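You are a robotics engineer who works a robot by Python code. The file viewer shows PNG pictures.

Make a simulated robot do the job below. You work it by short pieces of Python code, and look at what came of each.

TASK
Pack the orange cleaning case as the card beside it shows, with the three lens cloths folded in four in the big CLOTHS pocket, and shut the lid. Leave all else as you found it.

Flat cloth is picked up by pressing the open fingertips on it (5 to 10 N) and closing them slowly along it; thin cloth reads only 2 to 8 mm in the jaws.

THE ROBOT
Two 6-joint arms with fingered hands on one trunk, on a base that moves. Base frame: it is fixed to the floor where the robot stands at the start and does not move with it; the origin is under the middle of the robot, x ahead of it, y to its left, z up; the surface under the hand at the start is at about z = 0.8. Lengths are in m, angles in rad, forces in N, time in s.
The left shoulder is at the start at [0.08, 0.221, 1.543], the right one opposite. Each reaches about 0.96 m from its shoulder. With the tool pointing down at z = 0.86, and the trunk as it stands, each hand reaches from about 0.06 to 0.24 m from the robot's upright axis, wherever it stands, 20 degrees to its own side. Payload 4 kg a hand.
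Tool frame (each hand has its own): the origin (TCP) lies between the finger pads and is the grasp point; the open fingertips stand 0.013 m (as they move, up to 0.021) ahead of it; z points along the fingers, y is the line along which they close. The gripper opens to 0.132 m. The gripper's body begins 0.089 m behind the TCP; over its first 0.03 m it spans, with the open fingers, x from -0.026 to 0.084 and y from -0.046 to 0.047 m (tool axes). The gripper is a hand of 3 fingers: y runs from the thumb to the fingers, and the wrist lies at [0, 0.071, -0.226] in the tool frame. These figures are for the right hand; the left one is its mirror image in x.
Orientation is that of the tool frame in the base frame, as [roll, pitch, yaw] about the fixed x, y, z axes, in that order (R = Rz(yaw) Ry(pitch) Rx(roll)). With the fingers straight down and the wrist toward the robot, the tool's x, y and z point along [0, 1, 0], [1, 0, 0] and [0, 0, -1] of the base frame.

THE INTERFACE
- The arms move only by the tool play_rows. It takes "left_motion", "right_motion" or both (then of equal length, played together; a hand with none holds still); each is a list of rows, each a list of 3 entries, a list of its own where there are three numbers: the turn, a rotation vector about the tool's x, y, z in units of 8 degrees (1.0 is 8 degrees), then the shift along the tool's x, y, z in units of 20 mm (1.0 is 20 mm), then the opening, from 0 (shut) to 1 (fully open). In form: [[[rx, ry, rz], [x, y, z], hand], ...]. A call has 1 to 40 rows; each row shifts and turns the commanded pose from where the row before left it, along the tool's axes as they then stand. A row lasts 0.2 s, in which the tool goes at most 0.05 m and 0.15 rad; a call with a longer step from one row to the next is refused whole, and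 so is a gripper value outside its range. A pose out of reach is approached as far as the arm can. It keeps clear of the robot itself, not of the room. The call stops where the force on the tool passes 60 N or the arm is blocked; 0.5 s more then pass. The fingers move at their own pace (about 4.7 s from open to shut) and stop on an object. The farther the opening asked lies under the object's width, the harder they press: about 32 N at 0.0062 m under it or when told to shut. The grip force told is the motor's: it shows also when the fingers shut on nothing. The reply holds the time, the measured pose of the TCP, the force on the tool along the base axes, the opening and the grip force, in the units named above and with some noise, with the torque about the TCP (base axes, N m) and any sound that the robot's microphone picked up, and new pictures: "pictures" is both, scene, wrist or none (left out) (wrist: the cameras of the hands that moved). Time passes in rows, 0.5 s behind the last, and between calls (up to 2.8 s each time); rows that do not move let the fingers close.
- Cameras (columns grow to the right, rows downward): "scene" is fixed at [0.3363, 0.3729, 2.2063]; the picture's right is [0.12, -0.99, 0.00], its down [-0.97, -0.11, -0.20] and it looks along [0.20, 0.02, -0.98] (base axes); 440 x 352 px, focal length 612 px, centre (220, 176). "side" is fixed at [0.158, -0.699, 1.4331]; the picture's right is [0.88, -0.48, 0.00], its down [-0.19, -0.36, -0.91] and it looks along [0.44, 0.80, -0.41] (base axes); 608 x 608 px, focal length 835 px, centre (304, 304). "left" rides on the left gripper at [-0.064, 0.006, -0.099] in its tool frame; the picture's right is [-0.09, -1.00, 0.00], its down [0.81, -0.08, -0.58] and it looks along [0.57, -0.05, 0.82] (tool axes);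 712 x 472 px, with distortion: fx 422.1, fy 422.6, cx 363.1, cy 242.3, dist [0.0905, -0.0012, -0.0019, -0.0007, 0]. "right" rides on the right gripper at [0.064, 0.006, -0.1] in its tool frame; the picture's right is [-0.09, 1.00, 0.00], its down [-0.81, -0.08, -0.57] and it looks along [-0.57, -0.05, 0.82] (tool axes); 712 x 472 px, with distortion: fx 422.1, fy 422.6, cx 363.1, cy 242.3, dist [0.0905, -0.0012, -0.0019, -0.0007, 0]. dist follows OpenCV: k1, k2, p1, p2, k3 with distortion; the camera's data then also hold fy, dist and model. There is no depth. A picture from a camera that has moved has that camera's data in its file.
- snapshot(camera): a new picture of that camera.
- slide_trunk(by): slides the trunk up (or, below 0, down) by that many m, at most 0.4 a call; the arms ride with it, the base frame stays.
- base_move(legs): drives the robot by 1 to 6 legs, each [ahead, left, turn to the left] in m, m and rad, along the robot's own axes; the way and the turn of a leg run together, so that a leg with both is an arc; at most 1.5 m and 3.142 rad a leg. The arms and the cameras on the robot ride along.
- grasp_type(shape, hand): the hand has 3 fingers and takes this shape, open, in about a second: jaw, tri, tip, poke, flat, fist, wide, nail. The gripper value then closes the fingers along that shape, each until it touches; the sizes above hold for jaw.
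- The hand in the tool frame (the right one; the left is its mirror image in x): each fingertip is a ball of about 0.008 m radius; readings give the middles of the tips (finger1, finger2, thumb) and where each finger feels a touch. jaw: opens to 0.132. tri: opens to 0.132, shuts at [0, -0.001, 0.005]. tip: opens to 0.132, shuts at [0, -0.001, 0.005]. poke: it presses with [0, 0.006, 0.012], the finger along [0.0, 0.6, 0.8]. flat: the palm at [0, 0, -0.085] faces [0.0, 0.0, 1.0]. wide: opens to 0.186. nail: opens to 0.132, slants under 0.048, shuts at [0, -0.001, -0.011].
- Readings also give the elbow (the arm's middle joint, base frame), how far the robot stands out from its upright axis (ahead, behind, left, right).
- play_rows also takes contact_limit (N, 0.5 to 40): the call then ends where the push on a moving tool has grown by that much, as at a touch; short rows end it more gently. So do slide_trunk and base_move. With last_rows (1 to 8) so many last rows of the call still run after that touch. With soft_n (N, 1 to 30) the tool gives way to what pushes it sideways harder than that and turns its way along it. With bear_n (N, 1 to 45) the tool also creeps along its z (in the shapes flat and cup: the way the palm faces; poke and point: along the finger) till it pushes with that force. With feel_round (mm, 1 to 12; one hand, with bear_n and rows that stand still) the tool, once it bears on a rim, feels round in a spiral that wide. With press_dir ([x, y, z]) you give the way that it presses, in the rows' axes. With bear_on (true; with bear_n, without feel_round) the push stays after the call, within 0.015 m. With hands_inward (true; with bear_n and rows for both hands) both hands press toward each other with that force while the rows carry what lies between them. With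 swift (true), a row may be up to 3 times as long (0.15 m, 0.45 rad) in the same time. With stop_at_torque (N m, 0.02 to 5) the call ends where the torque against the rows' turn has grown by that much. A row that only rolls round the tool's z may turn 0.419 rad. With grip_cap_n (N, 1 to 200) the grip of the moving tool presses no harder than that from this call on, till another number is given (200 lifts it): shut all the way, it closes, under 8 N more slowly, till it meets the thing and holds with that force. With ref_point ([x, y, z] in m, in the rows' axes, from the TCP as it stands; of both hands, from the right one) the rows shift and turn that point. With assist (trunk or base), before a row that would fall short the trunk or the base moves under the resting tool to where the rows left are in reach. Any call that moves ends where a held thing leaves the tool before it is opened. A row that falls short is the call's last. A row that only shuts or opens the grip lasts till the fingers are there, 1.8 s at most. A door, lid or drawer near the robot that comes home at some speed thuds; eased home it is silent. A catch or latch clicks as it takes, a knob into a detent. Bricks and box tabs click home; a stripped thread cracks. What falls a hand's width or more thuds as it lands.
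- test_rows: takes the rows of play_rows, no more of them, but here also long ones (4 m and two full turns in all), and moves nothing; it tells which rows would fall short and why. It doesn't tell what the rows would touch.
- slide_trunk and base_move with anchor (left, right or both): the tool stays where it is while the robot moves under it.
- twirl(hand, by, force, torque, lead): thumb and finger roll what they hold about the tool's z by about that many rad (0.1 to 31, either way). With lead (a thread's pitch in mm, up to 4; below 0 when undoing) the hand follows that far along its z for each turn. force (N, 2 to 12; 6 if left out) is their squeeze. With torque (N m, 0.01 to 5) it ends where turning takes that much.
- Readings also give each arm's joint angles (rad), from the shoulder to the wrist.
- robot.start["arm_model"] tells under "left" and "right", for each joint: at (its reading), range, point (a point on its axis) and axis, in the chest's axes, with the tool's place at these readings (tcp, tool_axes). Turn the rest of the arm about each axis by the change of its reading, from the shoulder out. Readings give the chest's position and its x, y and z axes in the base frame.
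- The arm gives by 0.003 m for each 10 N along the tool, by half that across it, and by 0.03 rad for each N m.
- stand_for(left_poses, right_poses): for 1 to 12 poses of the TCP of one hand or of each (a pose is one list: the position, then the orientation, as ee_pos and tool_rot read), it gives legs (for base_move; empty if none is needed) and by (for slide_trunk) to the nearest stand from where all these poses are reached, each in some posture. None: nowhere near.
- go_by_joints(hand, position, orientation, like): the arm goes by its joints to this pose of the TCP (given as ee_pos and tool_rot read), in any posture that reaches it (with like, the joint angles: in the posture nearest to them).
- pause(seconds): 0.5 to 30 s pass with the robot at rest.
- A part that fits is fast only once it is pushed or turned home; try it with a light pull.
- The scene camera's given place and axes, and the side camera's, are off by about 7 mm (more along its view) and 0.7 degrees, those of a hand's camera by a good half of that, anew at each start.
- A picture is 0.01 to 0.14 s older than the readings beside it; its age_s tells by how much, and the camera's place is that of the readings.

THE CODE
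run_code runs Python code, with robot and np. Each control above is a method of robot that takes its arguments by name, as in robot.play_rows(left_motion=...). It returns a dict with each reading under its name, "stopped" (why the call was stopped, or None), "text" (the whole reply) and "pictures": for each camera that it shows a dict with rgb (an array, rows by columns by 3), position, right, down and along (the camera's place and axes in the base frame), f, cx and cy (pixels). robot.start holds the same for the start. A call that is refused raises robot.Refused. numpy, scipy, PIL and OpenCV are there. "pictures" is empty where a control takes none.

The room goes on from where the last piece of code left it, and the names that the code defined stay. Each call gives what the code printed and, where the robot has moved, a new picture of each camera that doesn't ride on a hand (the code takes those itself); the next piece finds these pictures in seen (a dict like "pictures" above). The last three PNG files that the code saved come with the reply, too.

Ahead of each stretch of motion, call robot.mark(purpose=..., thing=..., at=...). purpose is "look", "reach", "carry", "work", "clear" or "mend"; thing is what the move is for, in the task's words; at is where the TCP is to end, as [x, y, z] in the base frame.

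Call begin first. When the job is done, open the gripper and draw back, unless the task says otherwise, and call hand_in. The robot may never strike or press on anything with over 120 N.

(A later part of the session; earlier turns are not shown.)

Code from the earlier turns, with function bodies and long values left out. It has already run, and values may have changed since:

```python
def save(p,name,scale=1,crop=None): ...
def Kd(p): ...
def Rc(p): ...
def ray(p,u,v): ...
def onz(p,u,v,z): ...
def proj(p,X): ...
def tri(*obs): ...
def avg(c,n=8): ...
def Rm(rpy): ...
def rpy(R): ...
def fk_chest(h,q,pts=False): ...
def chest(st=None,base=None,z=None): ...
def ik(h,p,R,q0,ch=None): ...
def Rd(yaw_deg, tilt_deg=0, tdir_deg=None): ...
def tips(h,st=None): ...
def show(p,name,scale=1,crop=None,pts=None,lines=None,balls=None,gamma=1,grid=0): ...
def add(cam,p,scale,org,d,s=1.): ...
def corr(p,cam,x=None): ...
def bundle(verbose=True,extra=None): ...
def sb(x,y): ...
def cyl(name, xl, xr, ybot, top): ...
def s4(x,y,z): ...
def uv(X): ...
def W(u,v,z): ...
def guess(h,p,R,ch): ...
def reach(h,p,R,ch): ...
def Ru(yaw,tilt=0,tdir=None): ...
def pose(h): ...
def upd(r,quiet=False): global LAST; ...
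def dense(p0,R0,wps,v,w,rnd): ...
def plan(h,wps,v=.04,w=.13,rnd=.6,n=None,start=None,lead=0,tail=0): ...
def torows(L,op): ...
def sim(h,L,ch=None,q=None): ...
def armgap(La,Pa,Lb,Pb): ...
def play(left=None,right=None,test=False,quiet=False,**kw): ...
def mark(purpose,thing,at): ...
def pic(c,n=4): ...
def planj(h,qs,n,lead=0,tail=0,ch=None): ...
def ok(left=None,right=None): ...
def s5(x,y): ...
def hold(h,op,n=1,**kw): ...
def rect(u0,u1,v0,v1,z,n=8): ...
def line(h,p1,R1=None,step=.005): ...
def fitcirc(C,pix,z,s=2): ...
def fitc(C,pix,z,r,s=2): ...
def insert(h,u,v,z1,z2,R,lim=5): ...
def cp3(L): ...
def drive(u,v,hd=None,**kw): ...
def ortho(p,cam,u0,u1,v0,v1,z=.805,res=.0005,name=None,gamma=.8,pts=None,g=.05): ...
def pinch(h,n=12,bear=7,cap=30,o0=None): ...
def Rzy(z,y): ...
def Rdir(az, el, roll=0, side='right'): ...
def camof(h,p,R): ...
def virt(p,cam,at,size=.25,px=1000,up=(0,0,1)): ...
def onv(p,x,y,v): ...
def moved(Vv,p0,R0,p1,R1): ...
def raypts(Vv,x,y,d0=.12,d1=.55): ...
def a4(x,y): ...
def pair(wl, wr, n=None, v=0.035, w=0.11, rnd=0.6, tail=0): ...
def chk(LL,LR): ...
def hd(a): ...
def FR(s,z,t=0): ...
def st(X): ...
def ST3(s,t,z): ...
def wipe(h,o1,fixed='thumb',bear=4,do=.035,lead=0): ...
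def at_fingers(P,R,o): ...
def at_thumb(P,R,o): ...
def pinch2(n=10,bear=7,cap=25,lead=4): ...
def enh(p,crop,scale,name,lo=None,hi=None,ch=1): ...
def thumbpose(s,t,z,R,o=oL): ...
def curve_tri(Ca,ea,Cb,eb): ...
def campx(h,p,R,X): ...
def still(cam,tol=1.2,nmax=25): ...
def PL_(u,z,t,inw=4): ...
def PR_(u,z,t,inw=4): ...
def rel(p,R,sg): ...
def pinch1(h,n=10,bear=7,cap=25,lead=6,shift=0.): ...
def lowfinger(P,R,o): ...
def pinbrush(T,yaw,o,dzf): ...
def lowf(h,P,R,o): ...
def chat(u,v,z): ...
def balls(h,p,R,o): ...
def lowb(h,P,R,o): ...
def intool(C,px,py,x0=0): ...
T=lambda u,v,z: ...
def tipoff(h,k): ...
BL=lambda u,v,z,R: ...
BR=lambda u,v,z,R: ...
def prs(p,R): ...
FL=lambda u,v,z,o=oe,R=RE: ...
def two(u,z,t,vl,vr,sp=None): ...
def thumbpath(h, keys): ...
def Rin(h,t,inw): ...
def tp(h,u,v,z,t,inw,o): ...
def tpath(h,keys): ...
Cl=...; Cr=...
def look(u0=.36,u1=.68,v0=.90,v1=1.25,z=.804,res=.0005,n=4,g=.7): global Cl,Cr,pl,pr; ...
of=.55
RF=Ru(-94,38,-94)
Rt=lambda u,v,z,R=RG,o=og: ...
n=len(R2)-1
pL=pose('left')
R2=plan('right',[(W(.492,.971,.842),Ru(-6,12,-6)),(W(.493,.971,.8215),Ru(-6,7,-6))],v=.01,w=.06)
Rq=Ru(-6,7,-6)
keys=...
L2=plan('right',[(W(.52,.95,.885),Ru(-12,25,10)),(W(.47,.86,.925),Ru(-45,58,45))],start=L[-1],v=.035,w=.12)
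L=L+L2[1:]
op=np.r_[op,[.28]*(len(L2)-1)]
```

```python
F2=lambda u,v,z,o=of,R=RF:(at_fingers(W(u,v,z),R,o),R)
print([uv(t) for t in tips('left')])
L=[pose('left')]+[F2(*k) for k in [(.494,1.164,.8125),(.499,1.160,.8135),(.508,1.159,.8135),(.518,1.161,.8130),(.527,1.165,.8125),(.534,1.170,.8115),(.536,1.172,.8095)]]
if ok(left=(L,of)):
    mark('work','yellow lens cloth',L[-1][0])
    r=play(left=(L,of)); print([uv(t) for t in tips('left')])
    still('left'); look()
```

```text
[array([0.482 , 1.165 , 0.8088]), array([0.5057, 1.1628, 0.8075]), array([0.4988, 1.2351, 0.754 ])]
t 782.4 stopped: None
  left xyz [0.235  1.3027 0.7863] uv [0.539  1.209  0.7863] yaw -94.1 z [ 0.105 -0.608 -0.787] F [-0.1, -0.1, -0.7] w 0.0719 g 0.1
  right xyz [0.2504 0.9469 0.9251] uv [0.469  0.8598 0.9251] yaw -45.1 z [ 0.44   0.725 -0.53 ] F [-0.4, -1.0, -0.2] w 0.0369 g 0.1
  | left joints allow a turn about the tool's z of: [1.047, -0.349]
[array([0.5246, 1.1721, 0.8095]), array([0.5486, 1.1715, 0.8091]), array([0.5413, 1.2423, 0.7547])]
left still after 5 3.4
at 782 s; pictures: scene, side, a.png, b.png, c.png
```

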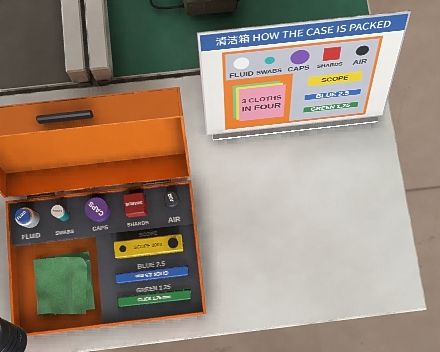

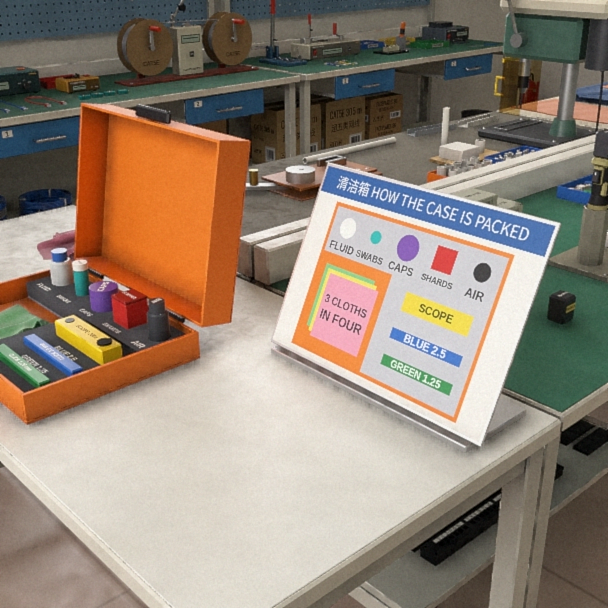

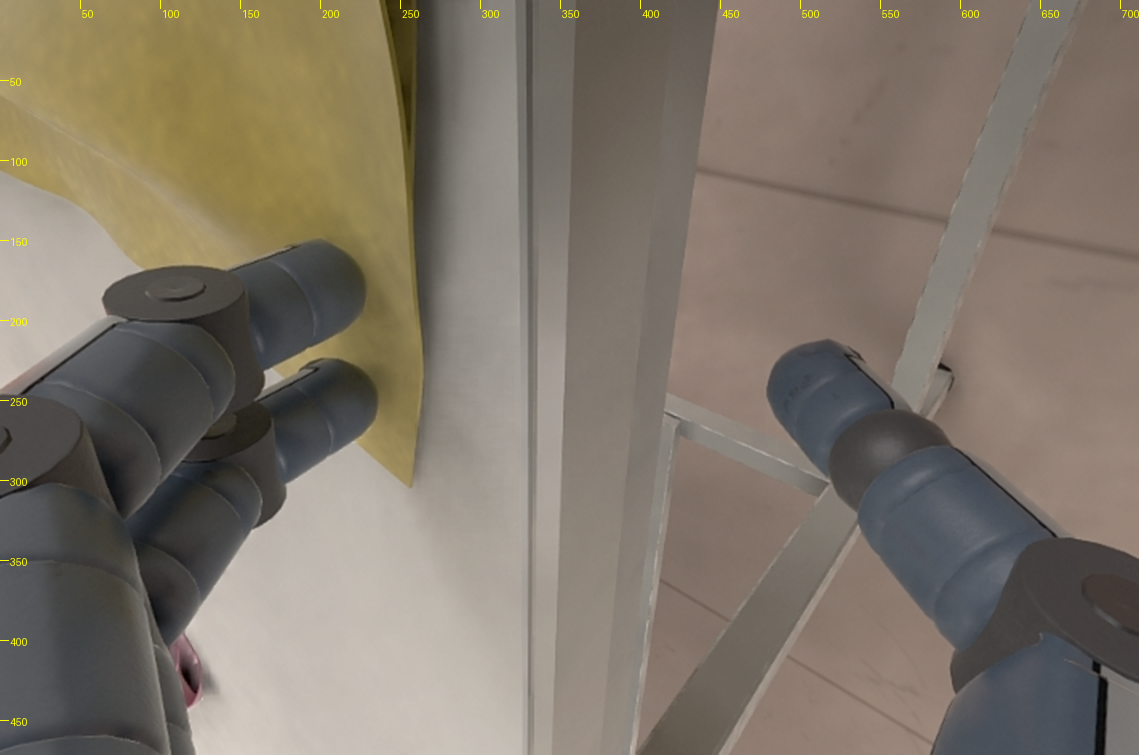

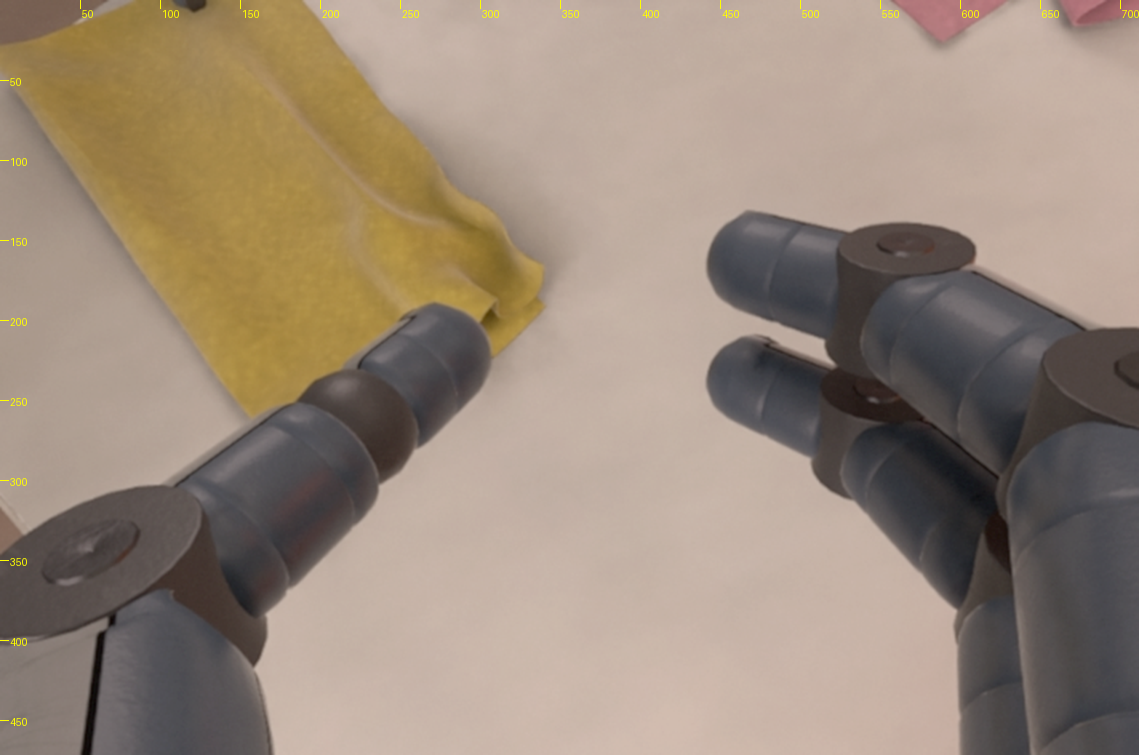

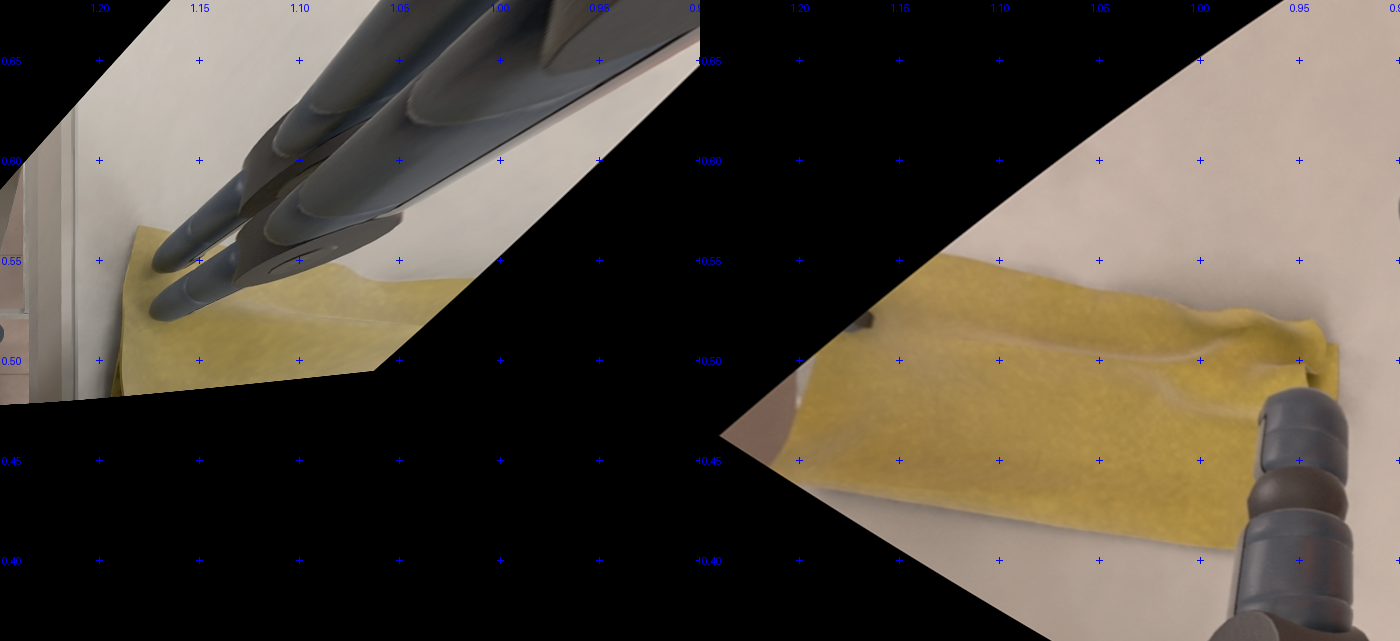

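```python
L=[pose('left')]+[F2(*k) for k in [(.534,1.171,.816),(.524,1.168,.820),(.510,1.164,.818),(.504,1.163,.8095)]]
mark('reach','yellow lens cloth',F2(.508,1.203,.81,.15)[0])
assert ok(left=(L,of)); play(left=(L,of),quiet=True)
s=np.r_[0,0,0,(1-np.cos(np.linspace(0,np.pi,9)[1:]))/2,1,1,1]
op=np.r_[of,of,of,np.linspace(of,.17,11)[1:],.17]
L=[pose('left')]+[F2(.504+.004*a,1.163+.040*a,.8095,x) for a,x in zip(s,op)]
if ok(left=(L,op)):
    r=play(left=(L,op),bear_n=4,press_dir=list(map(float,RF.T@[0,0,-1])))
    print([uv(t) for t in tips('left')])
    still('left'); look()
```

```text
t 787.1 stopped: None
  left xyz [0.2034 1.3073 0.8009] uv [0.5094 1.221  0.8009] yaw -94.2 z [ 0.107 -0.607 -0.787] F [0.5, -0.1, 4.1] w 0.0204 g 0.0
  right xyz [0.25   0.9466 0.9252] uv [0.4686 0.8596 0.9252] yaw -45.2 z [ 0.442  0.725 -0.528] F [-0.2, -0.8, 0.0] w 0.0369 g 0.2
  | left joints allow a turn about the tool's z of: [1.047, -0.698]
[array([0.4957, 1.2043, 0.8089]), array([0.5197, 1.2009, 0.8087]), array([0.5099, 1.2289, 0.7921])]
left still after 4 4.0
at 787 s; pictures: scene, side, a.png, b.png, c.png
```

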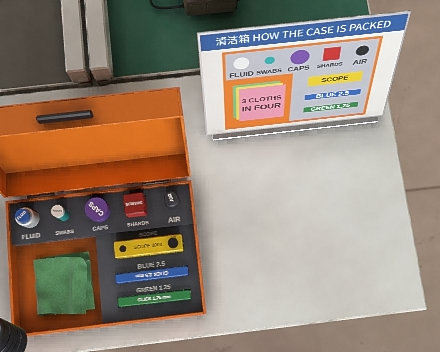

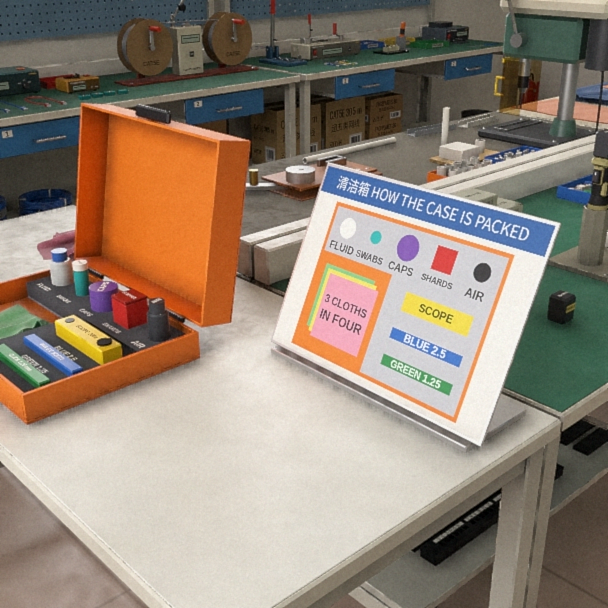

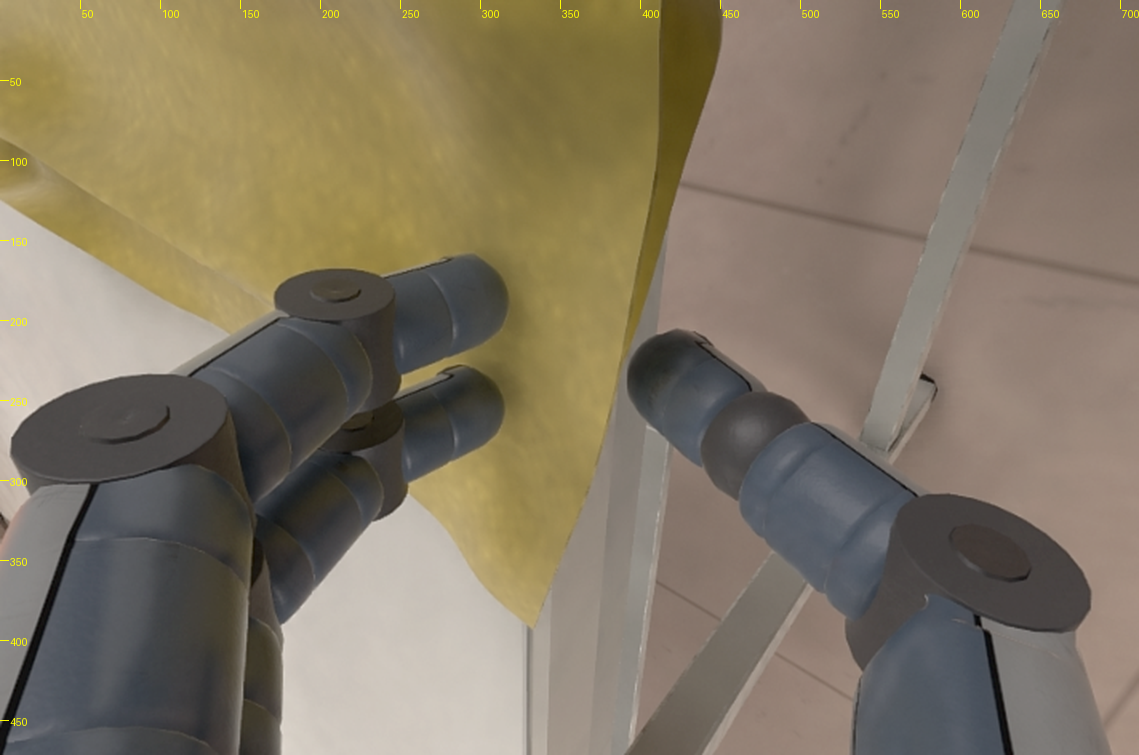

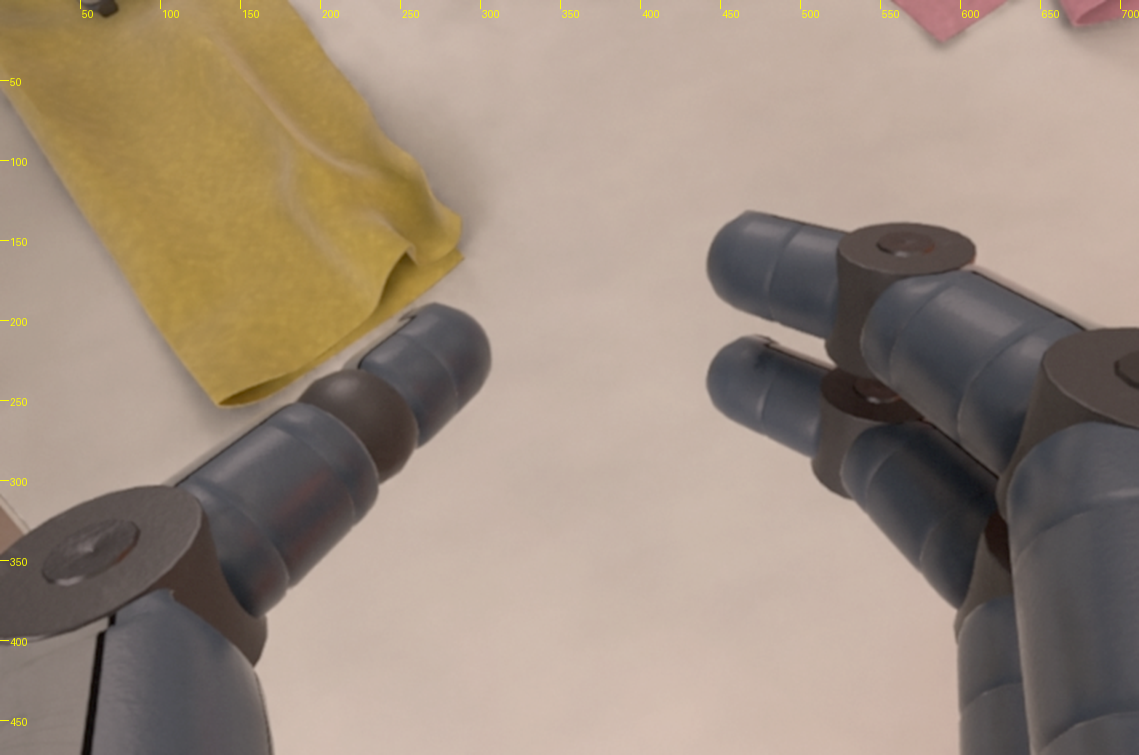

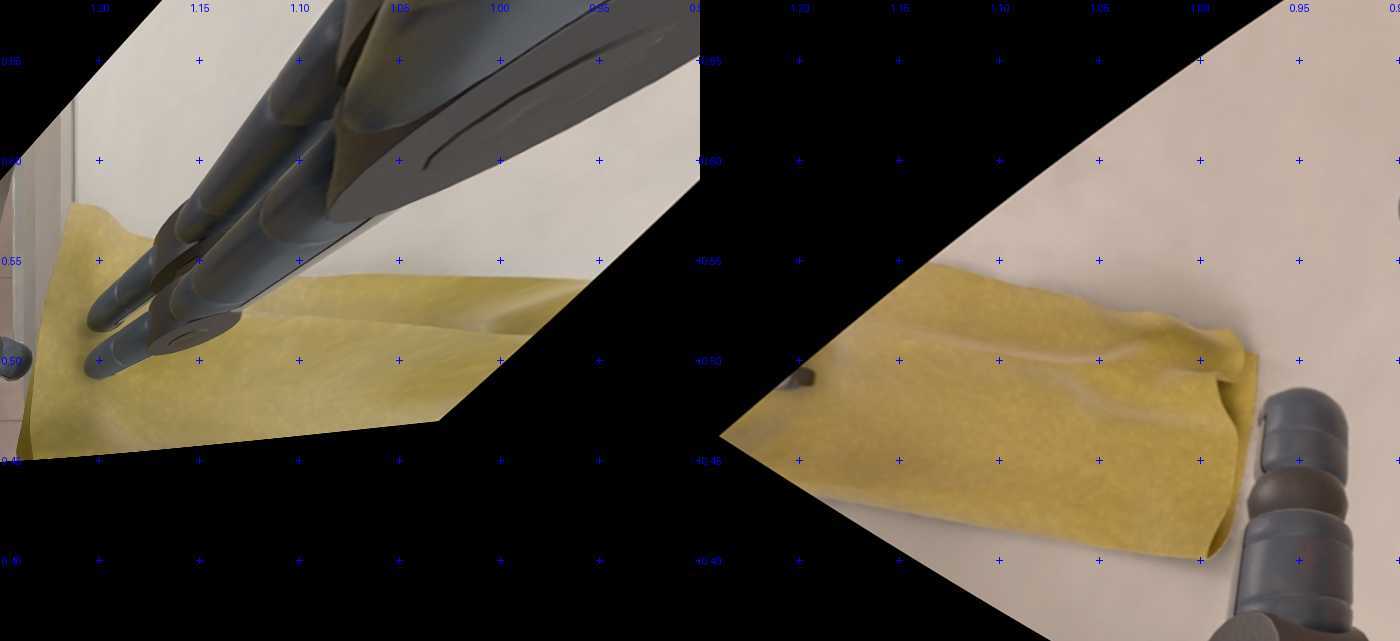

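```python
op=np.r_[.13,.09,.05,0,0,0]; s=np.r_[.2,.5,.8,1,1,1]
L=[pose('left')]+[F2(.508,1.203+.005*a,.809+.005*a,x) for a,x in zip(s,op)]
mark('reach','yellow lens cloth',L[-1][0])
r=play(left=(L,op),grip_cap_n=25)
pl=pic('left',3); show(corr(pl,'left'),'d.png',scale=3,crop=(200,100,560,370),gamma=.6,grid=20)
def RS(yaw,t,f=0): return Ru(yaw,np.hypot(t,f),yaw+np.degrees(np.arctan2(f,t)))
S=uv(pose('left')[0]); E=np.array([.473,1.014]); D=E-S[:2]; print(S,np.linalg.norm(D))
wp=[(W(*(S[:2]+D*a),z),RS(yaw,t),sp) for a,z,t,yaw,sp in [(.09,.838,37,-95,.015),(.29,.874,30,-97,.02),(.53,.900,20,-100,.02),(.73,.886,12,-102,.02),(.87,.858,6,-104,.015)]]
L=plan('left',wp,w=.08,rnd=.5); chk(L,[pose('right')]*len(L)); print(ok(left=L))
```

```text
t 789.0 stopped: None
  left xyz [0.2025 1.3037 0.811 ] uv [0.5076 1.2178 0.811 ] yaw -94.1 z [ 0.103 -0.606 -0.789] F [0.7, 0.6, -0.2] w 0.0107 g 25.0
  right xyz [0.2503 0.9469 0.9252] uv [0.4689 0.8599 0.9252] yaw -45.2 z [ 0.442  0.725 -0.528] F [0.0, -1.0, -0.2] w 0.0369 g 0.1
  | left_mean force: [0.61, 0.6, 0.29]
  | right_mean force: [-0.02, -1.02, -0.32]
  | left joints allow a turn about the tool's z of: [1.047, -0.873]
[0.5076 1.2178 0.811 ] 0.20668661547874026
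left rows 15 maxerr 0.0000 minmargin 0.33 at 11 min elbow 1.00 q [-0.62  0.33  0.    1.08 -0.55 -1.63 -1.17]
right rows 15 maxerr 0.0000 minmargin 0.11 at 0 min elbow 1.40 q [ 0.48 -0.03  0.    1.4   1.04 -1.9  -0.01]
armgap 0.187 tcp dist 0.193..0.378
True
at 789 s; pictures: scene, side, d.png
```

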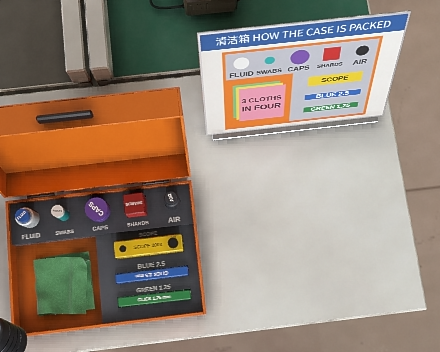

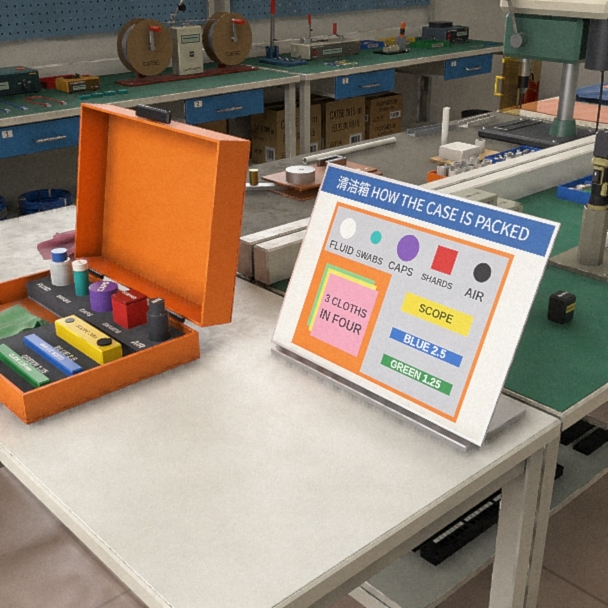

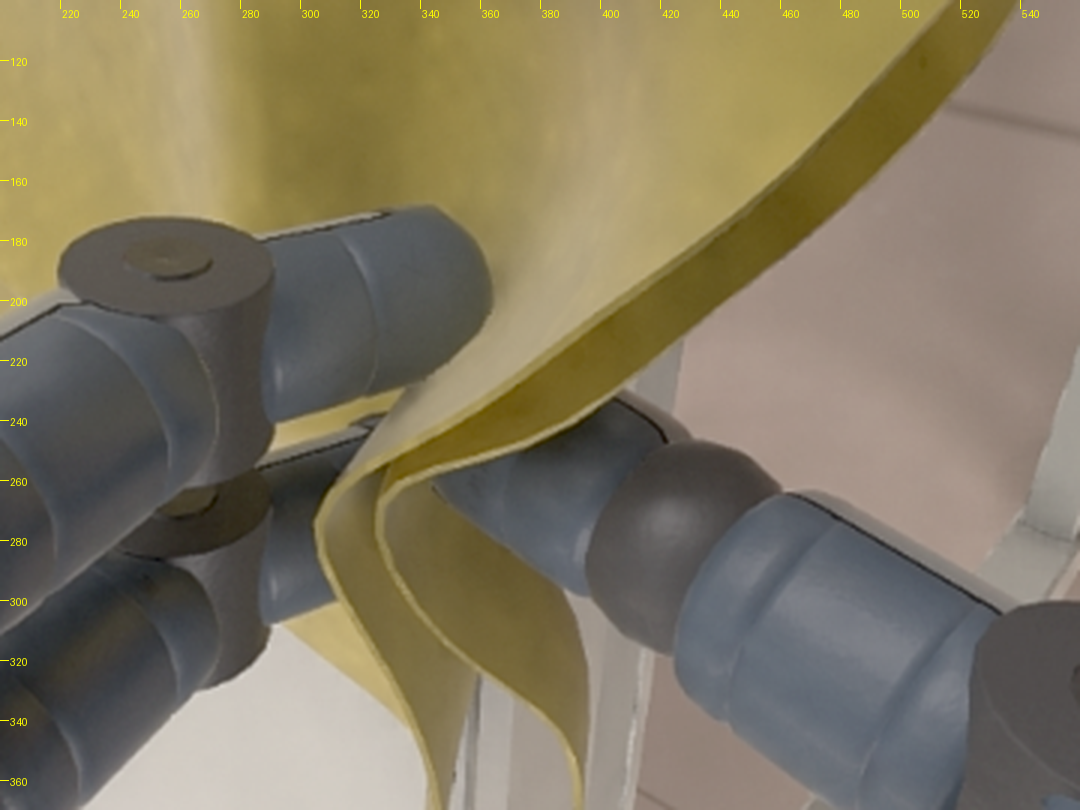

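```python
mark('work','yellow lens cloth',L[-1][0])
r=play(left=L)
still('left'); still('right'); look()
```

```text
t 792.5 stopped: None
  left xyz [0.2164 1.1233 0.857 ] uv [0.4781 1.0393 0.857 ] yaw -104.1 z [-0.001 -0.106 -0.994] F [0.9, 0.6, -0.3] w 0.0076 g 25.4
  right xyz [0.2504 0.9464 0.925 ] uv [0.4689 0.8594 0.925 ] yaw -45.2 z [ 0.442  0.725 -0.528] F [0.4, -1.2, -0.2] w 0.0369 g 0.1
  | left joints allow a turn about the tool's z of: [1.571, -4.363]
left still after 6 5.3
right still after 4 7.3
at 793 s; pictures: scene, side, a.png, b.png, c.png
```

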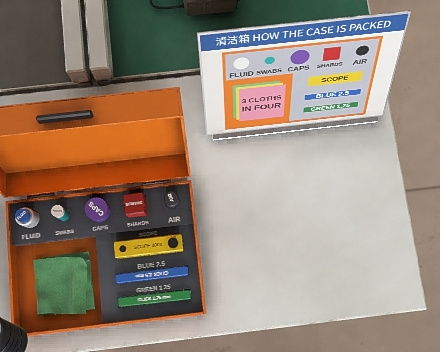

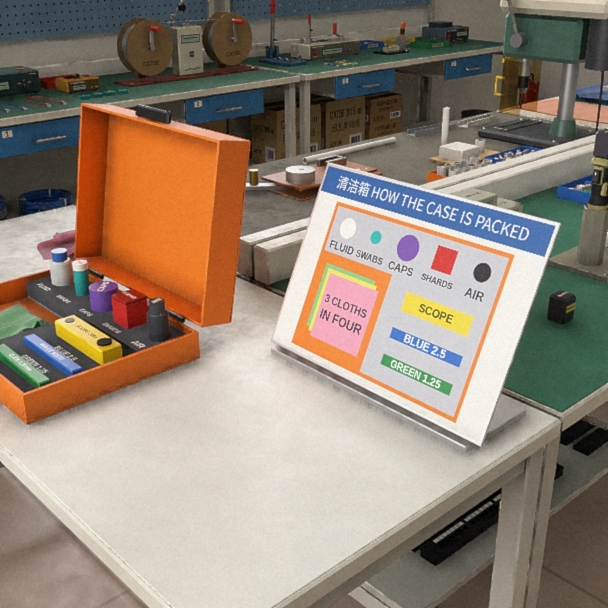

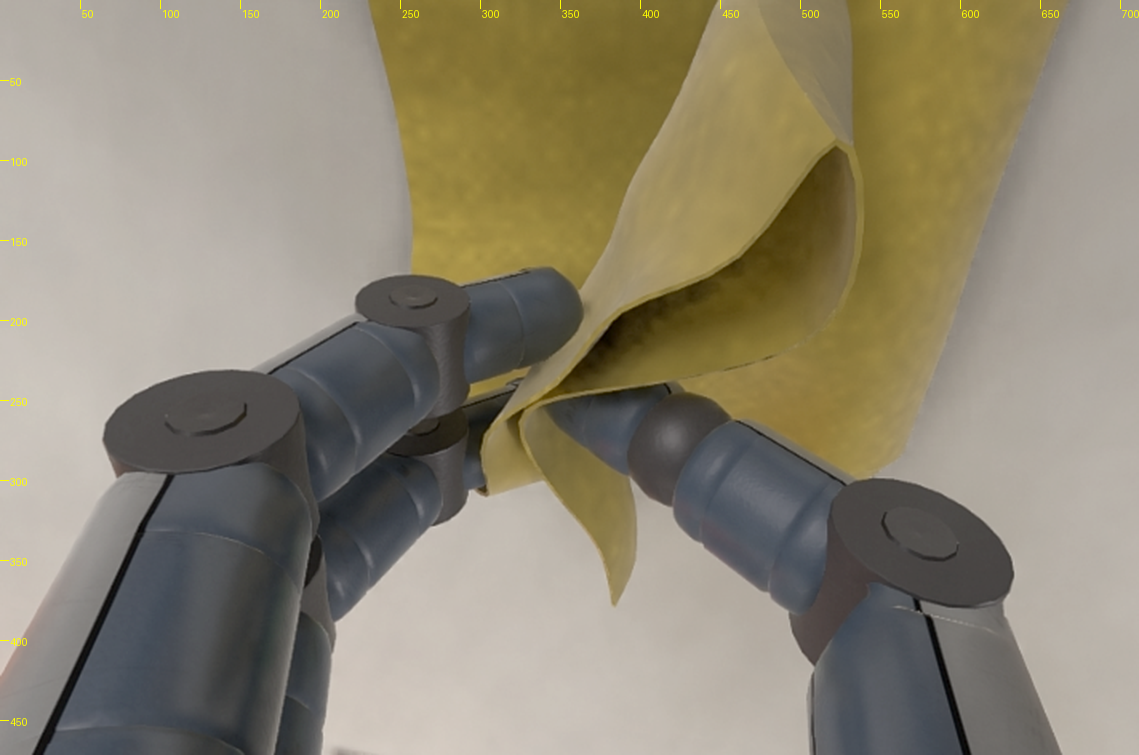

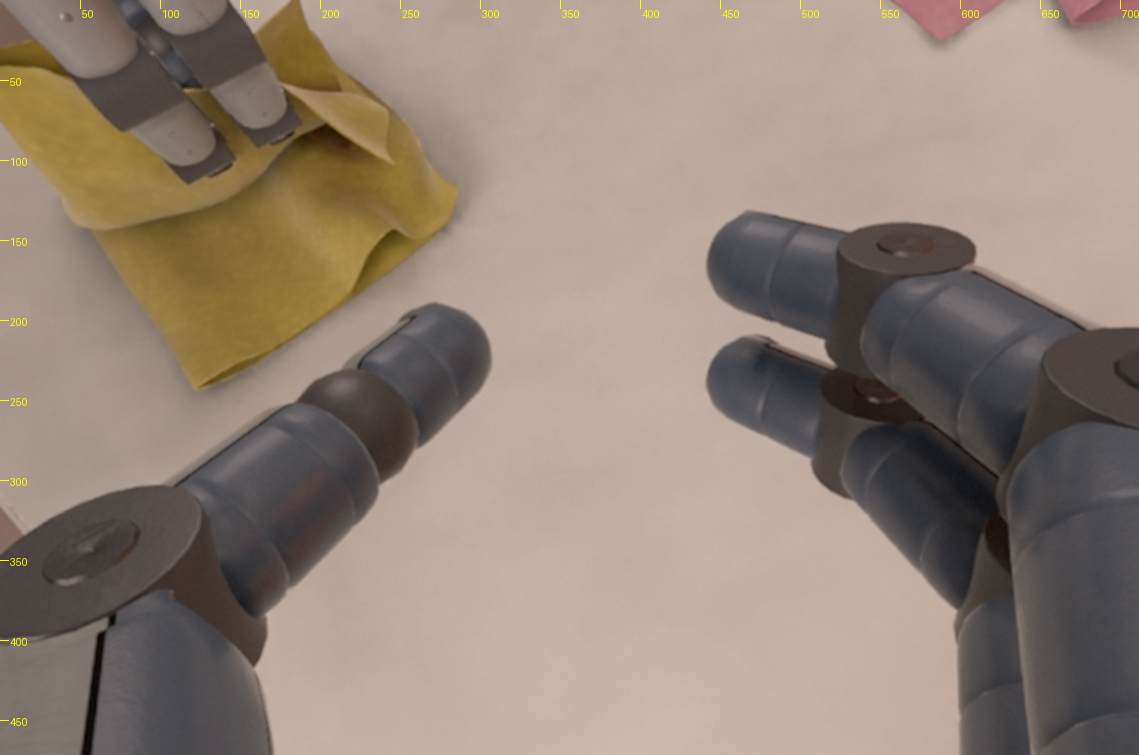

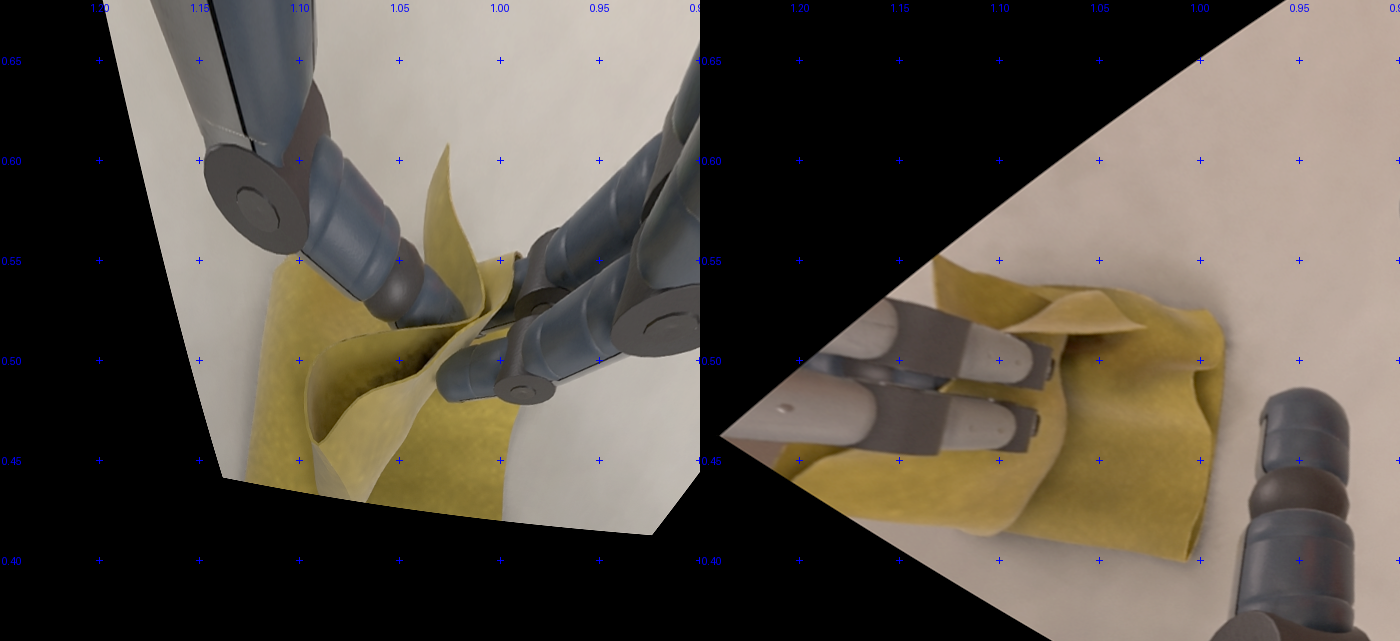

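```python
ch=chest()
for t in (0,-10,-20,-30):
    print(t,[float(round(reach('left',W(.474,1.022,.828),RS(-104,t,f),ch)[1],2)) for f in (0,5,10,15,20)],[float(round(reach('left',W(.470,1.0,.828),RS(-104,t,f),ch)[1],2)) for f in (0,5,10,15,20)])
for a,b in [((523,90),(0,42)),((383,377),(188,0)),((303,308),(245,101))]:
    X,e=tri((Cl,*a),(Cr,*b)); print(uv(X),e)
```

```text
0 [0.43, 0.45, 0.47, 0.5, 0.54] [0.44, 0.45, 0.46, 0.49, 0.52]
-10 [0.2, 0.39, 0.4, 0.42, 0.44] [-1.0, 0.25, 0.4, 0.42, 0.43]
-20 [-1.0, -1.0, -1.0, 0.17, 0.29] [-1.0, -1.0, -1.0, -1.0, -0.04]
-30 [-1.0, -1.0, -1.0, -1.0, -1.0] [-1.0, -1.0, -1.0, -1.0, -1.0]
[0.437  1.0758 0.8789] [0.001, 0.001]
[0.5197 1.0403 0.8709] [0.0013, 0.0013]
[0.5132 1.0055 0.8361] [0.008, 0.008]
at 793 s; pictures: none, as the robot has not moved
```

```python
L=plan('left',[(W(.476,1.028,.842),RS(-104,-6,3)),(W(.475,1.022,.8275),RS(-104,-12,6))],v=.01,w=.06); chk(L,[pose('right')]*len(L))
if ok(left=L):
    r=play(left=L); print([uv(t) for t in tips('left')])
    still('left'); still('right'); look()
```

```text
left rows 9 maxerr 0.0000 minmargin 0.36 at 5 min elbow 0.58 q [-0.8   0.52  0.    0.58 -0.79 -1.61 -0.8 ]
right rows 9 maxerr 0.0000 minmargin 0.11 at 1 min elbow 1.40 q [ 0.48 -0.03  0.    1.4   1.04 -1.9  -0.01]
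armgap 0.119 tcp dist 0.188..0.193
t 795.4 stopped: None
  left xyz [0.2175 1.1061 0.8284] uv [0.4751 1.0223 0.8284] yaw -103.2 z [ 0.101  0.211 -0.972] F [0.4, 0.8, 0.0] w 0.0068 g 25.2
  right xyz [0.2505 0.9462 0.9249] uv [0.469  0.8591 0.9249] yaw -45.2 z [ 0.442  0.725 -0.528] F [0.0, -1.0, -0.1] w 0.0369 g 0.0
  | left joints allow a turn about the tool's z of: [1.92, -0.524]
[array([0.4624, 1.0193, 0.8225]), array([0.4855, 1.0135, 0.8256]), array([0.4755, 1.025 , 0.83  ])]
left still after 3 4.3
right still after 2 4.3
at 795 s; pictures: scene, side, a.png, b.png, c.png
```

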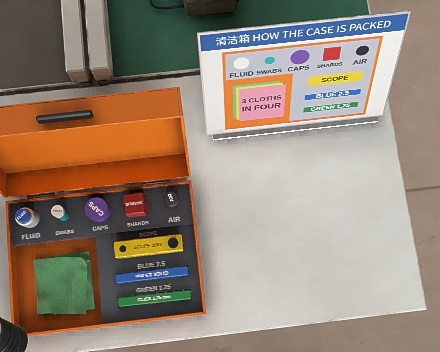

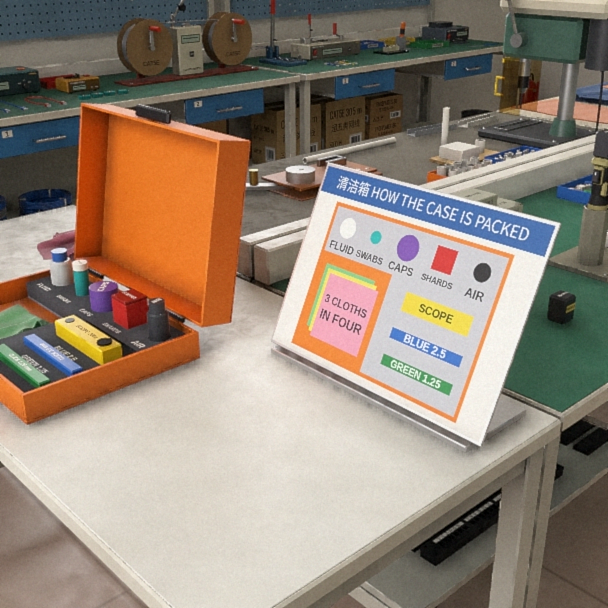

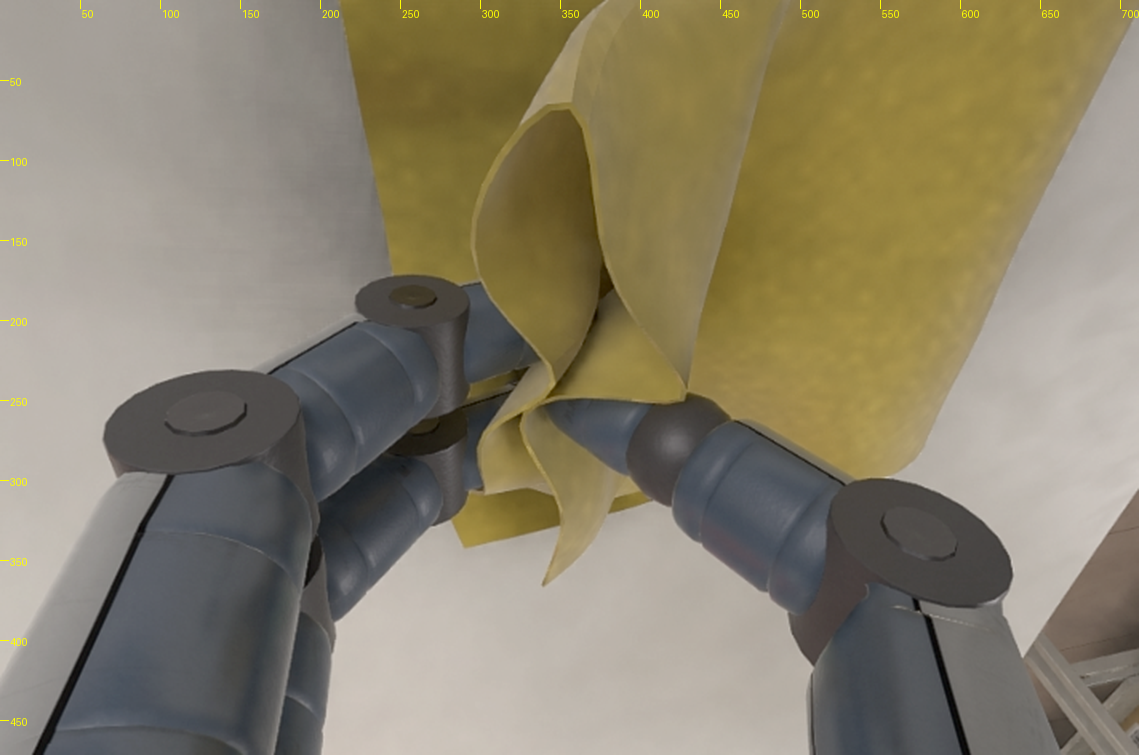

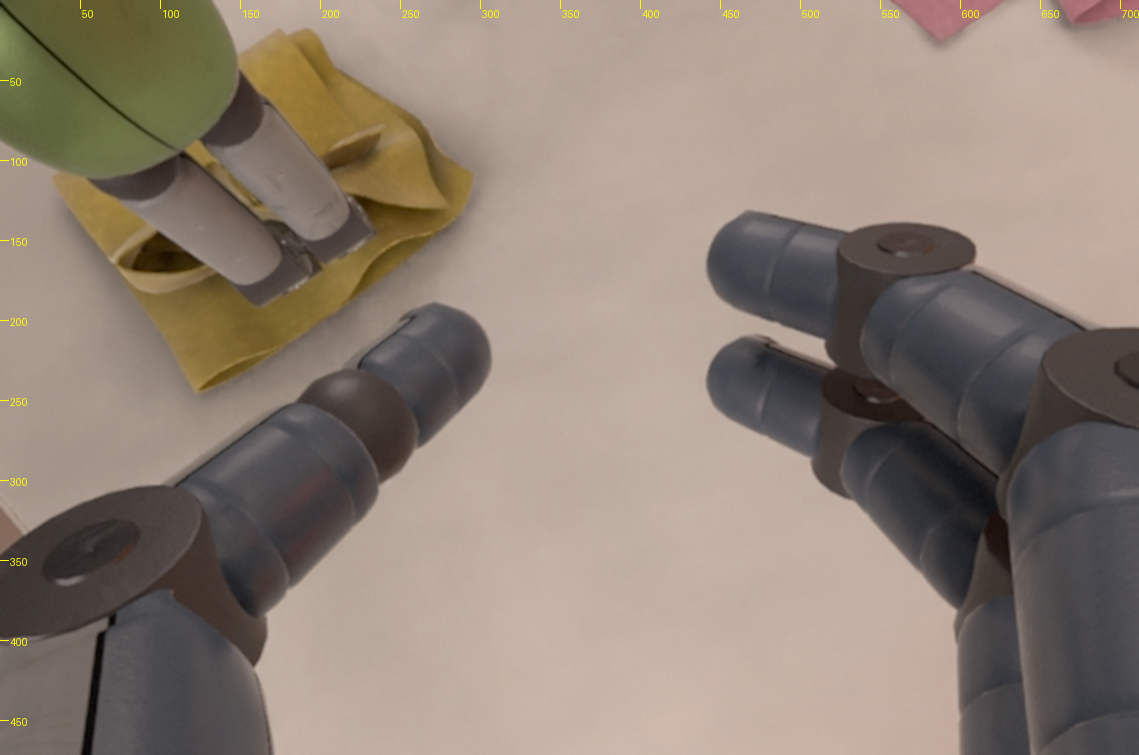

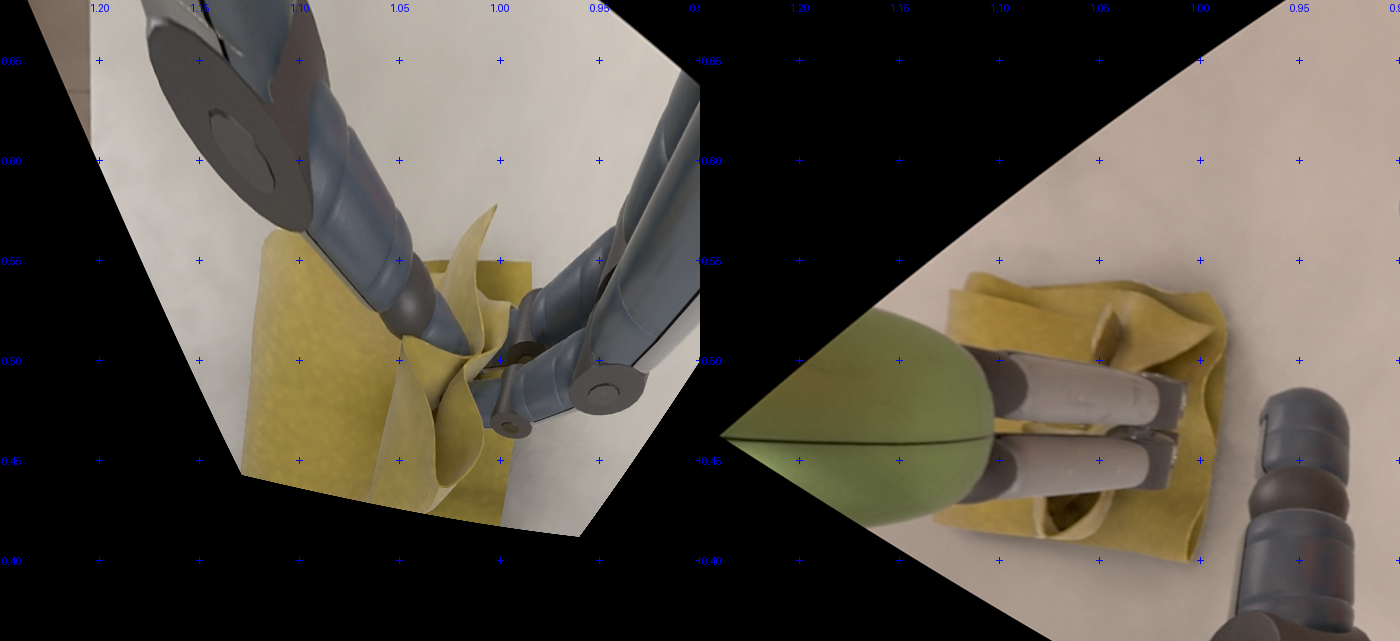

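```python
p,R=pose('left'); T0=uv(at_thumb(p,R,0)+2*(p-at_thumb(p,R,0))); print(T0)
dv=np.array([-.17,-.985])
keys=[(0,0,T0[2],-12,6,0),(2,.001,T0[2],-11,6,.06),(7,.004,.8235,-2,3,.27),(9,.007,.826,0,3,.33),(11,.007,.845,2,5,.33),(13,0,.875,6,10,.33)]
K=np.array(keys,float); rows=np.arange(1,14); X=np.stack([np.interp(rows,K[:,0],K[:,k]) for k in range(1,6)],1)
L=[(p,R)]+[(at_thumb(W(*(T0[:2]+dv*a),z),RS(-104,t,f),x),RS(-104,t,f)) for a,z,t,f,x in X]; op=X[:,4]
chk(L,[pose('right')]*len(L)); print([balls('left',*L[i],op[i-1]) for i in (4,7)])
if ok(left=(L,op)):
    mark('clear','yellow lens cloth',L[-1][0])
    r=play(left=(L,op))
    still('left'); still('right'); look(z=.808)
```

```text
[0.4777 1.0316 0.8264]
left rows 13 maxerr 0.0000 minmargin 0.36 at 13 min elbow 0.58 q [-0.73  0.25  0.    1.25 -0.59 -1.65 -1.03]
right rows 13 maxerr 0.0000 minmargin 0.11 at 0 min elbow 1.40 q [ 0.48 -0.03  0.    1.4   1.04 -1.9  -0.01]
armgap 0.119 tcp dist 0.150..0.190
[[array([0.481, 0.992, 0.821]), array([0.457, 0.998, 0.819]), array([0.477, 1.029, 0.825])], [array([0.476, 0.974, 0.821]), array([0.453, 0.98 , 0.82 ]), array([0.477, 1.028, 0.824])]]
t 798.6 stopped: None
  left xyz [0.2163 1.0863 0.8812] uv [0.4692 1.0033 0.8812] yaw -104.5 z [ 0.176 -0.105 -0.979] F [0.9, 0.0, -0.4] w 0.044 g 0.0
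  right xyz [0.2505 0.9463 0.925 ] uv [0.469  0.8592 0.925 ] yaw -45.2 z [ 0.442  0.725 -0.528] F [0.2, -0.8, -0.5] w 0.0369 g 0.0
  | left joints allow a turn about the tool's z of: [1.745, -4.189]
left still after 5 4.5
right still after 1 8.5
at 799 s; pictures: scene, side, a.png, b.png, c.png
```

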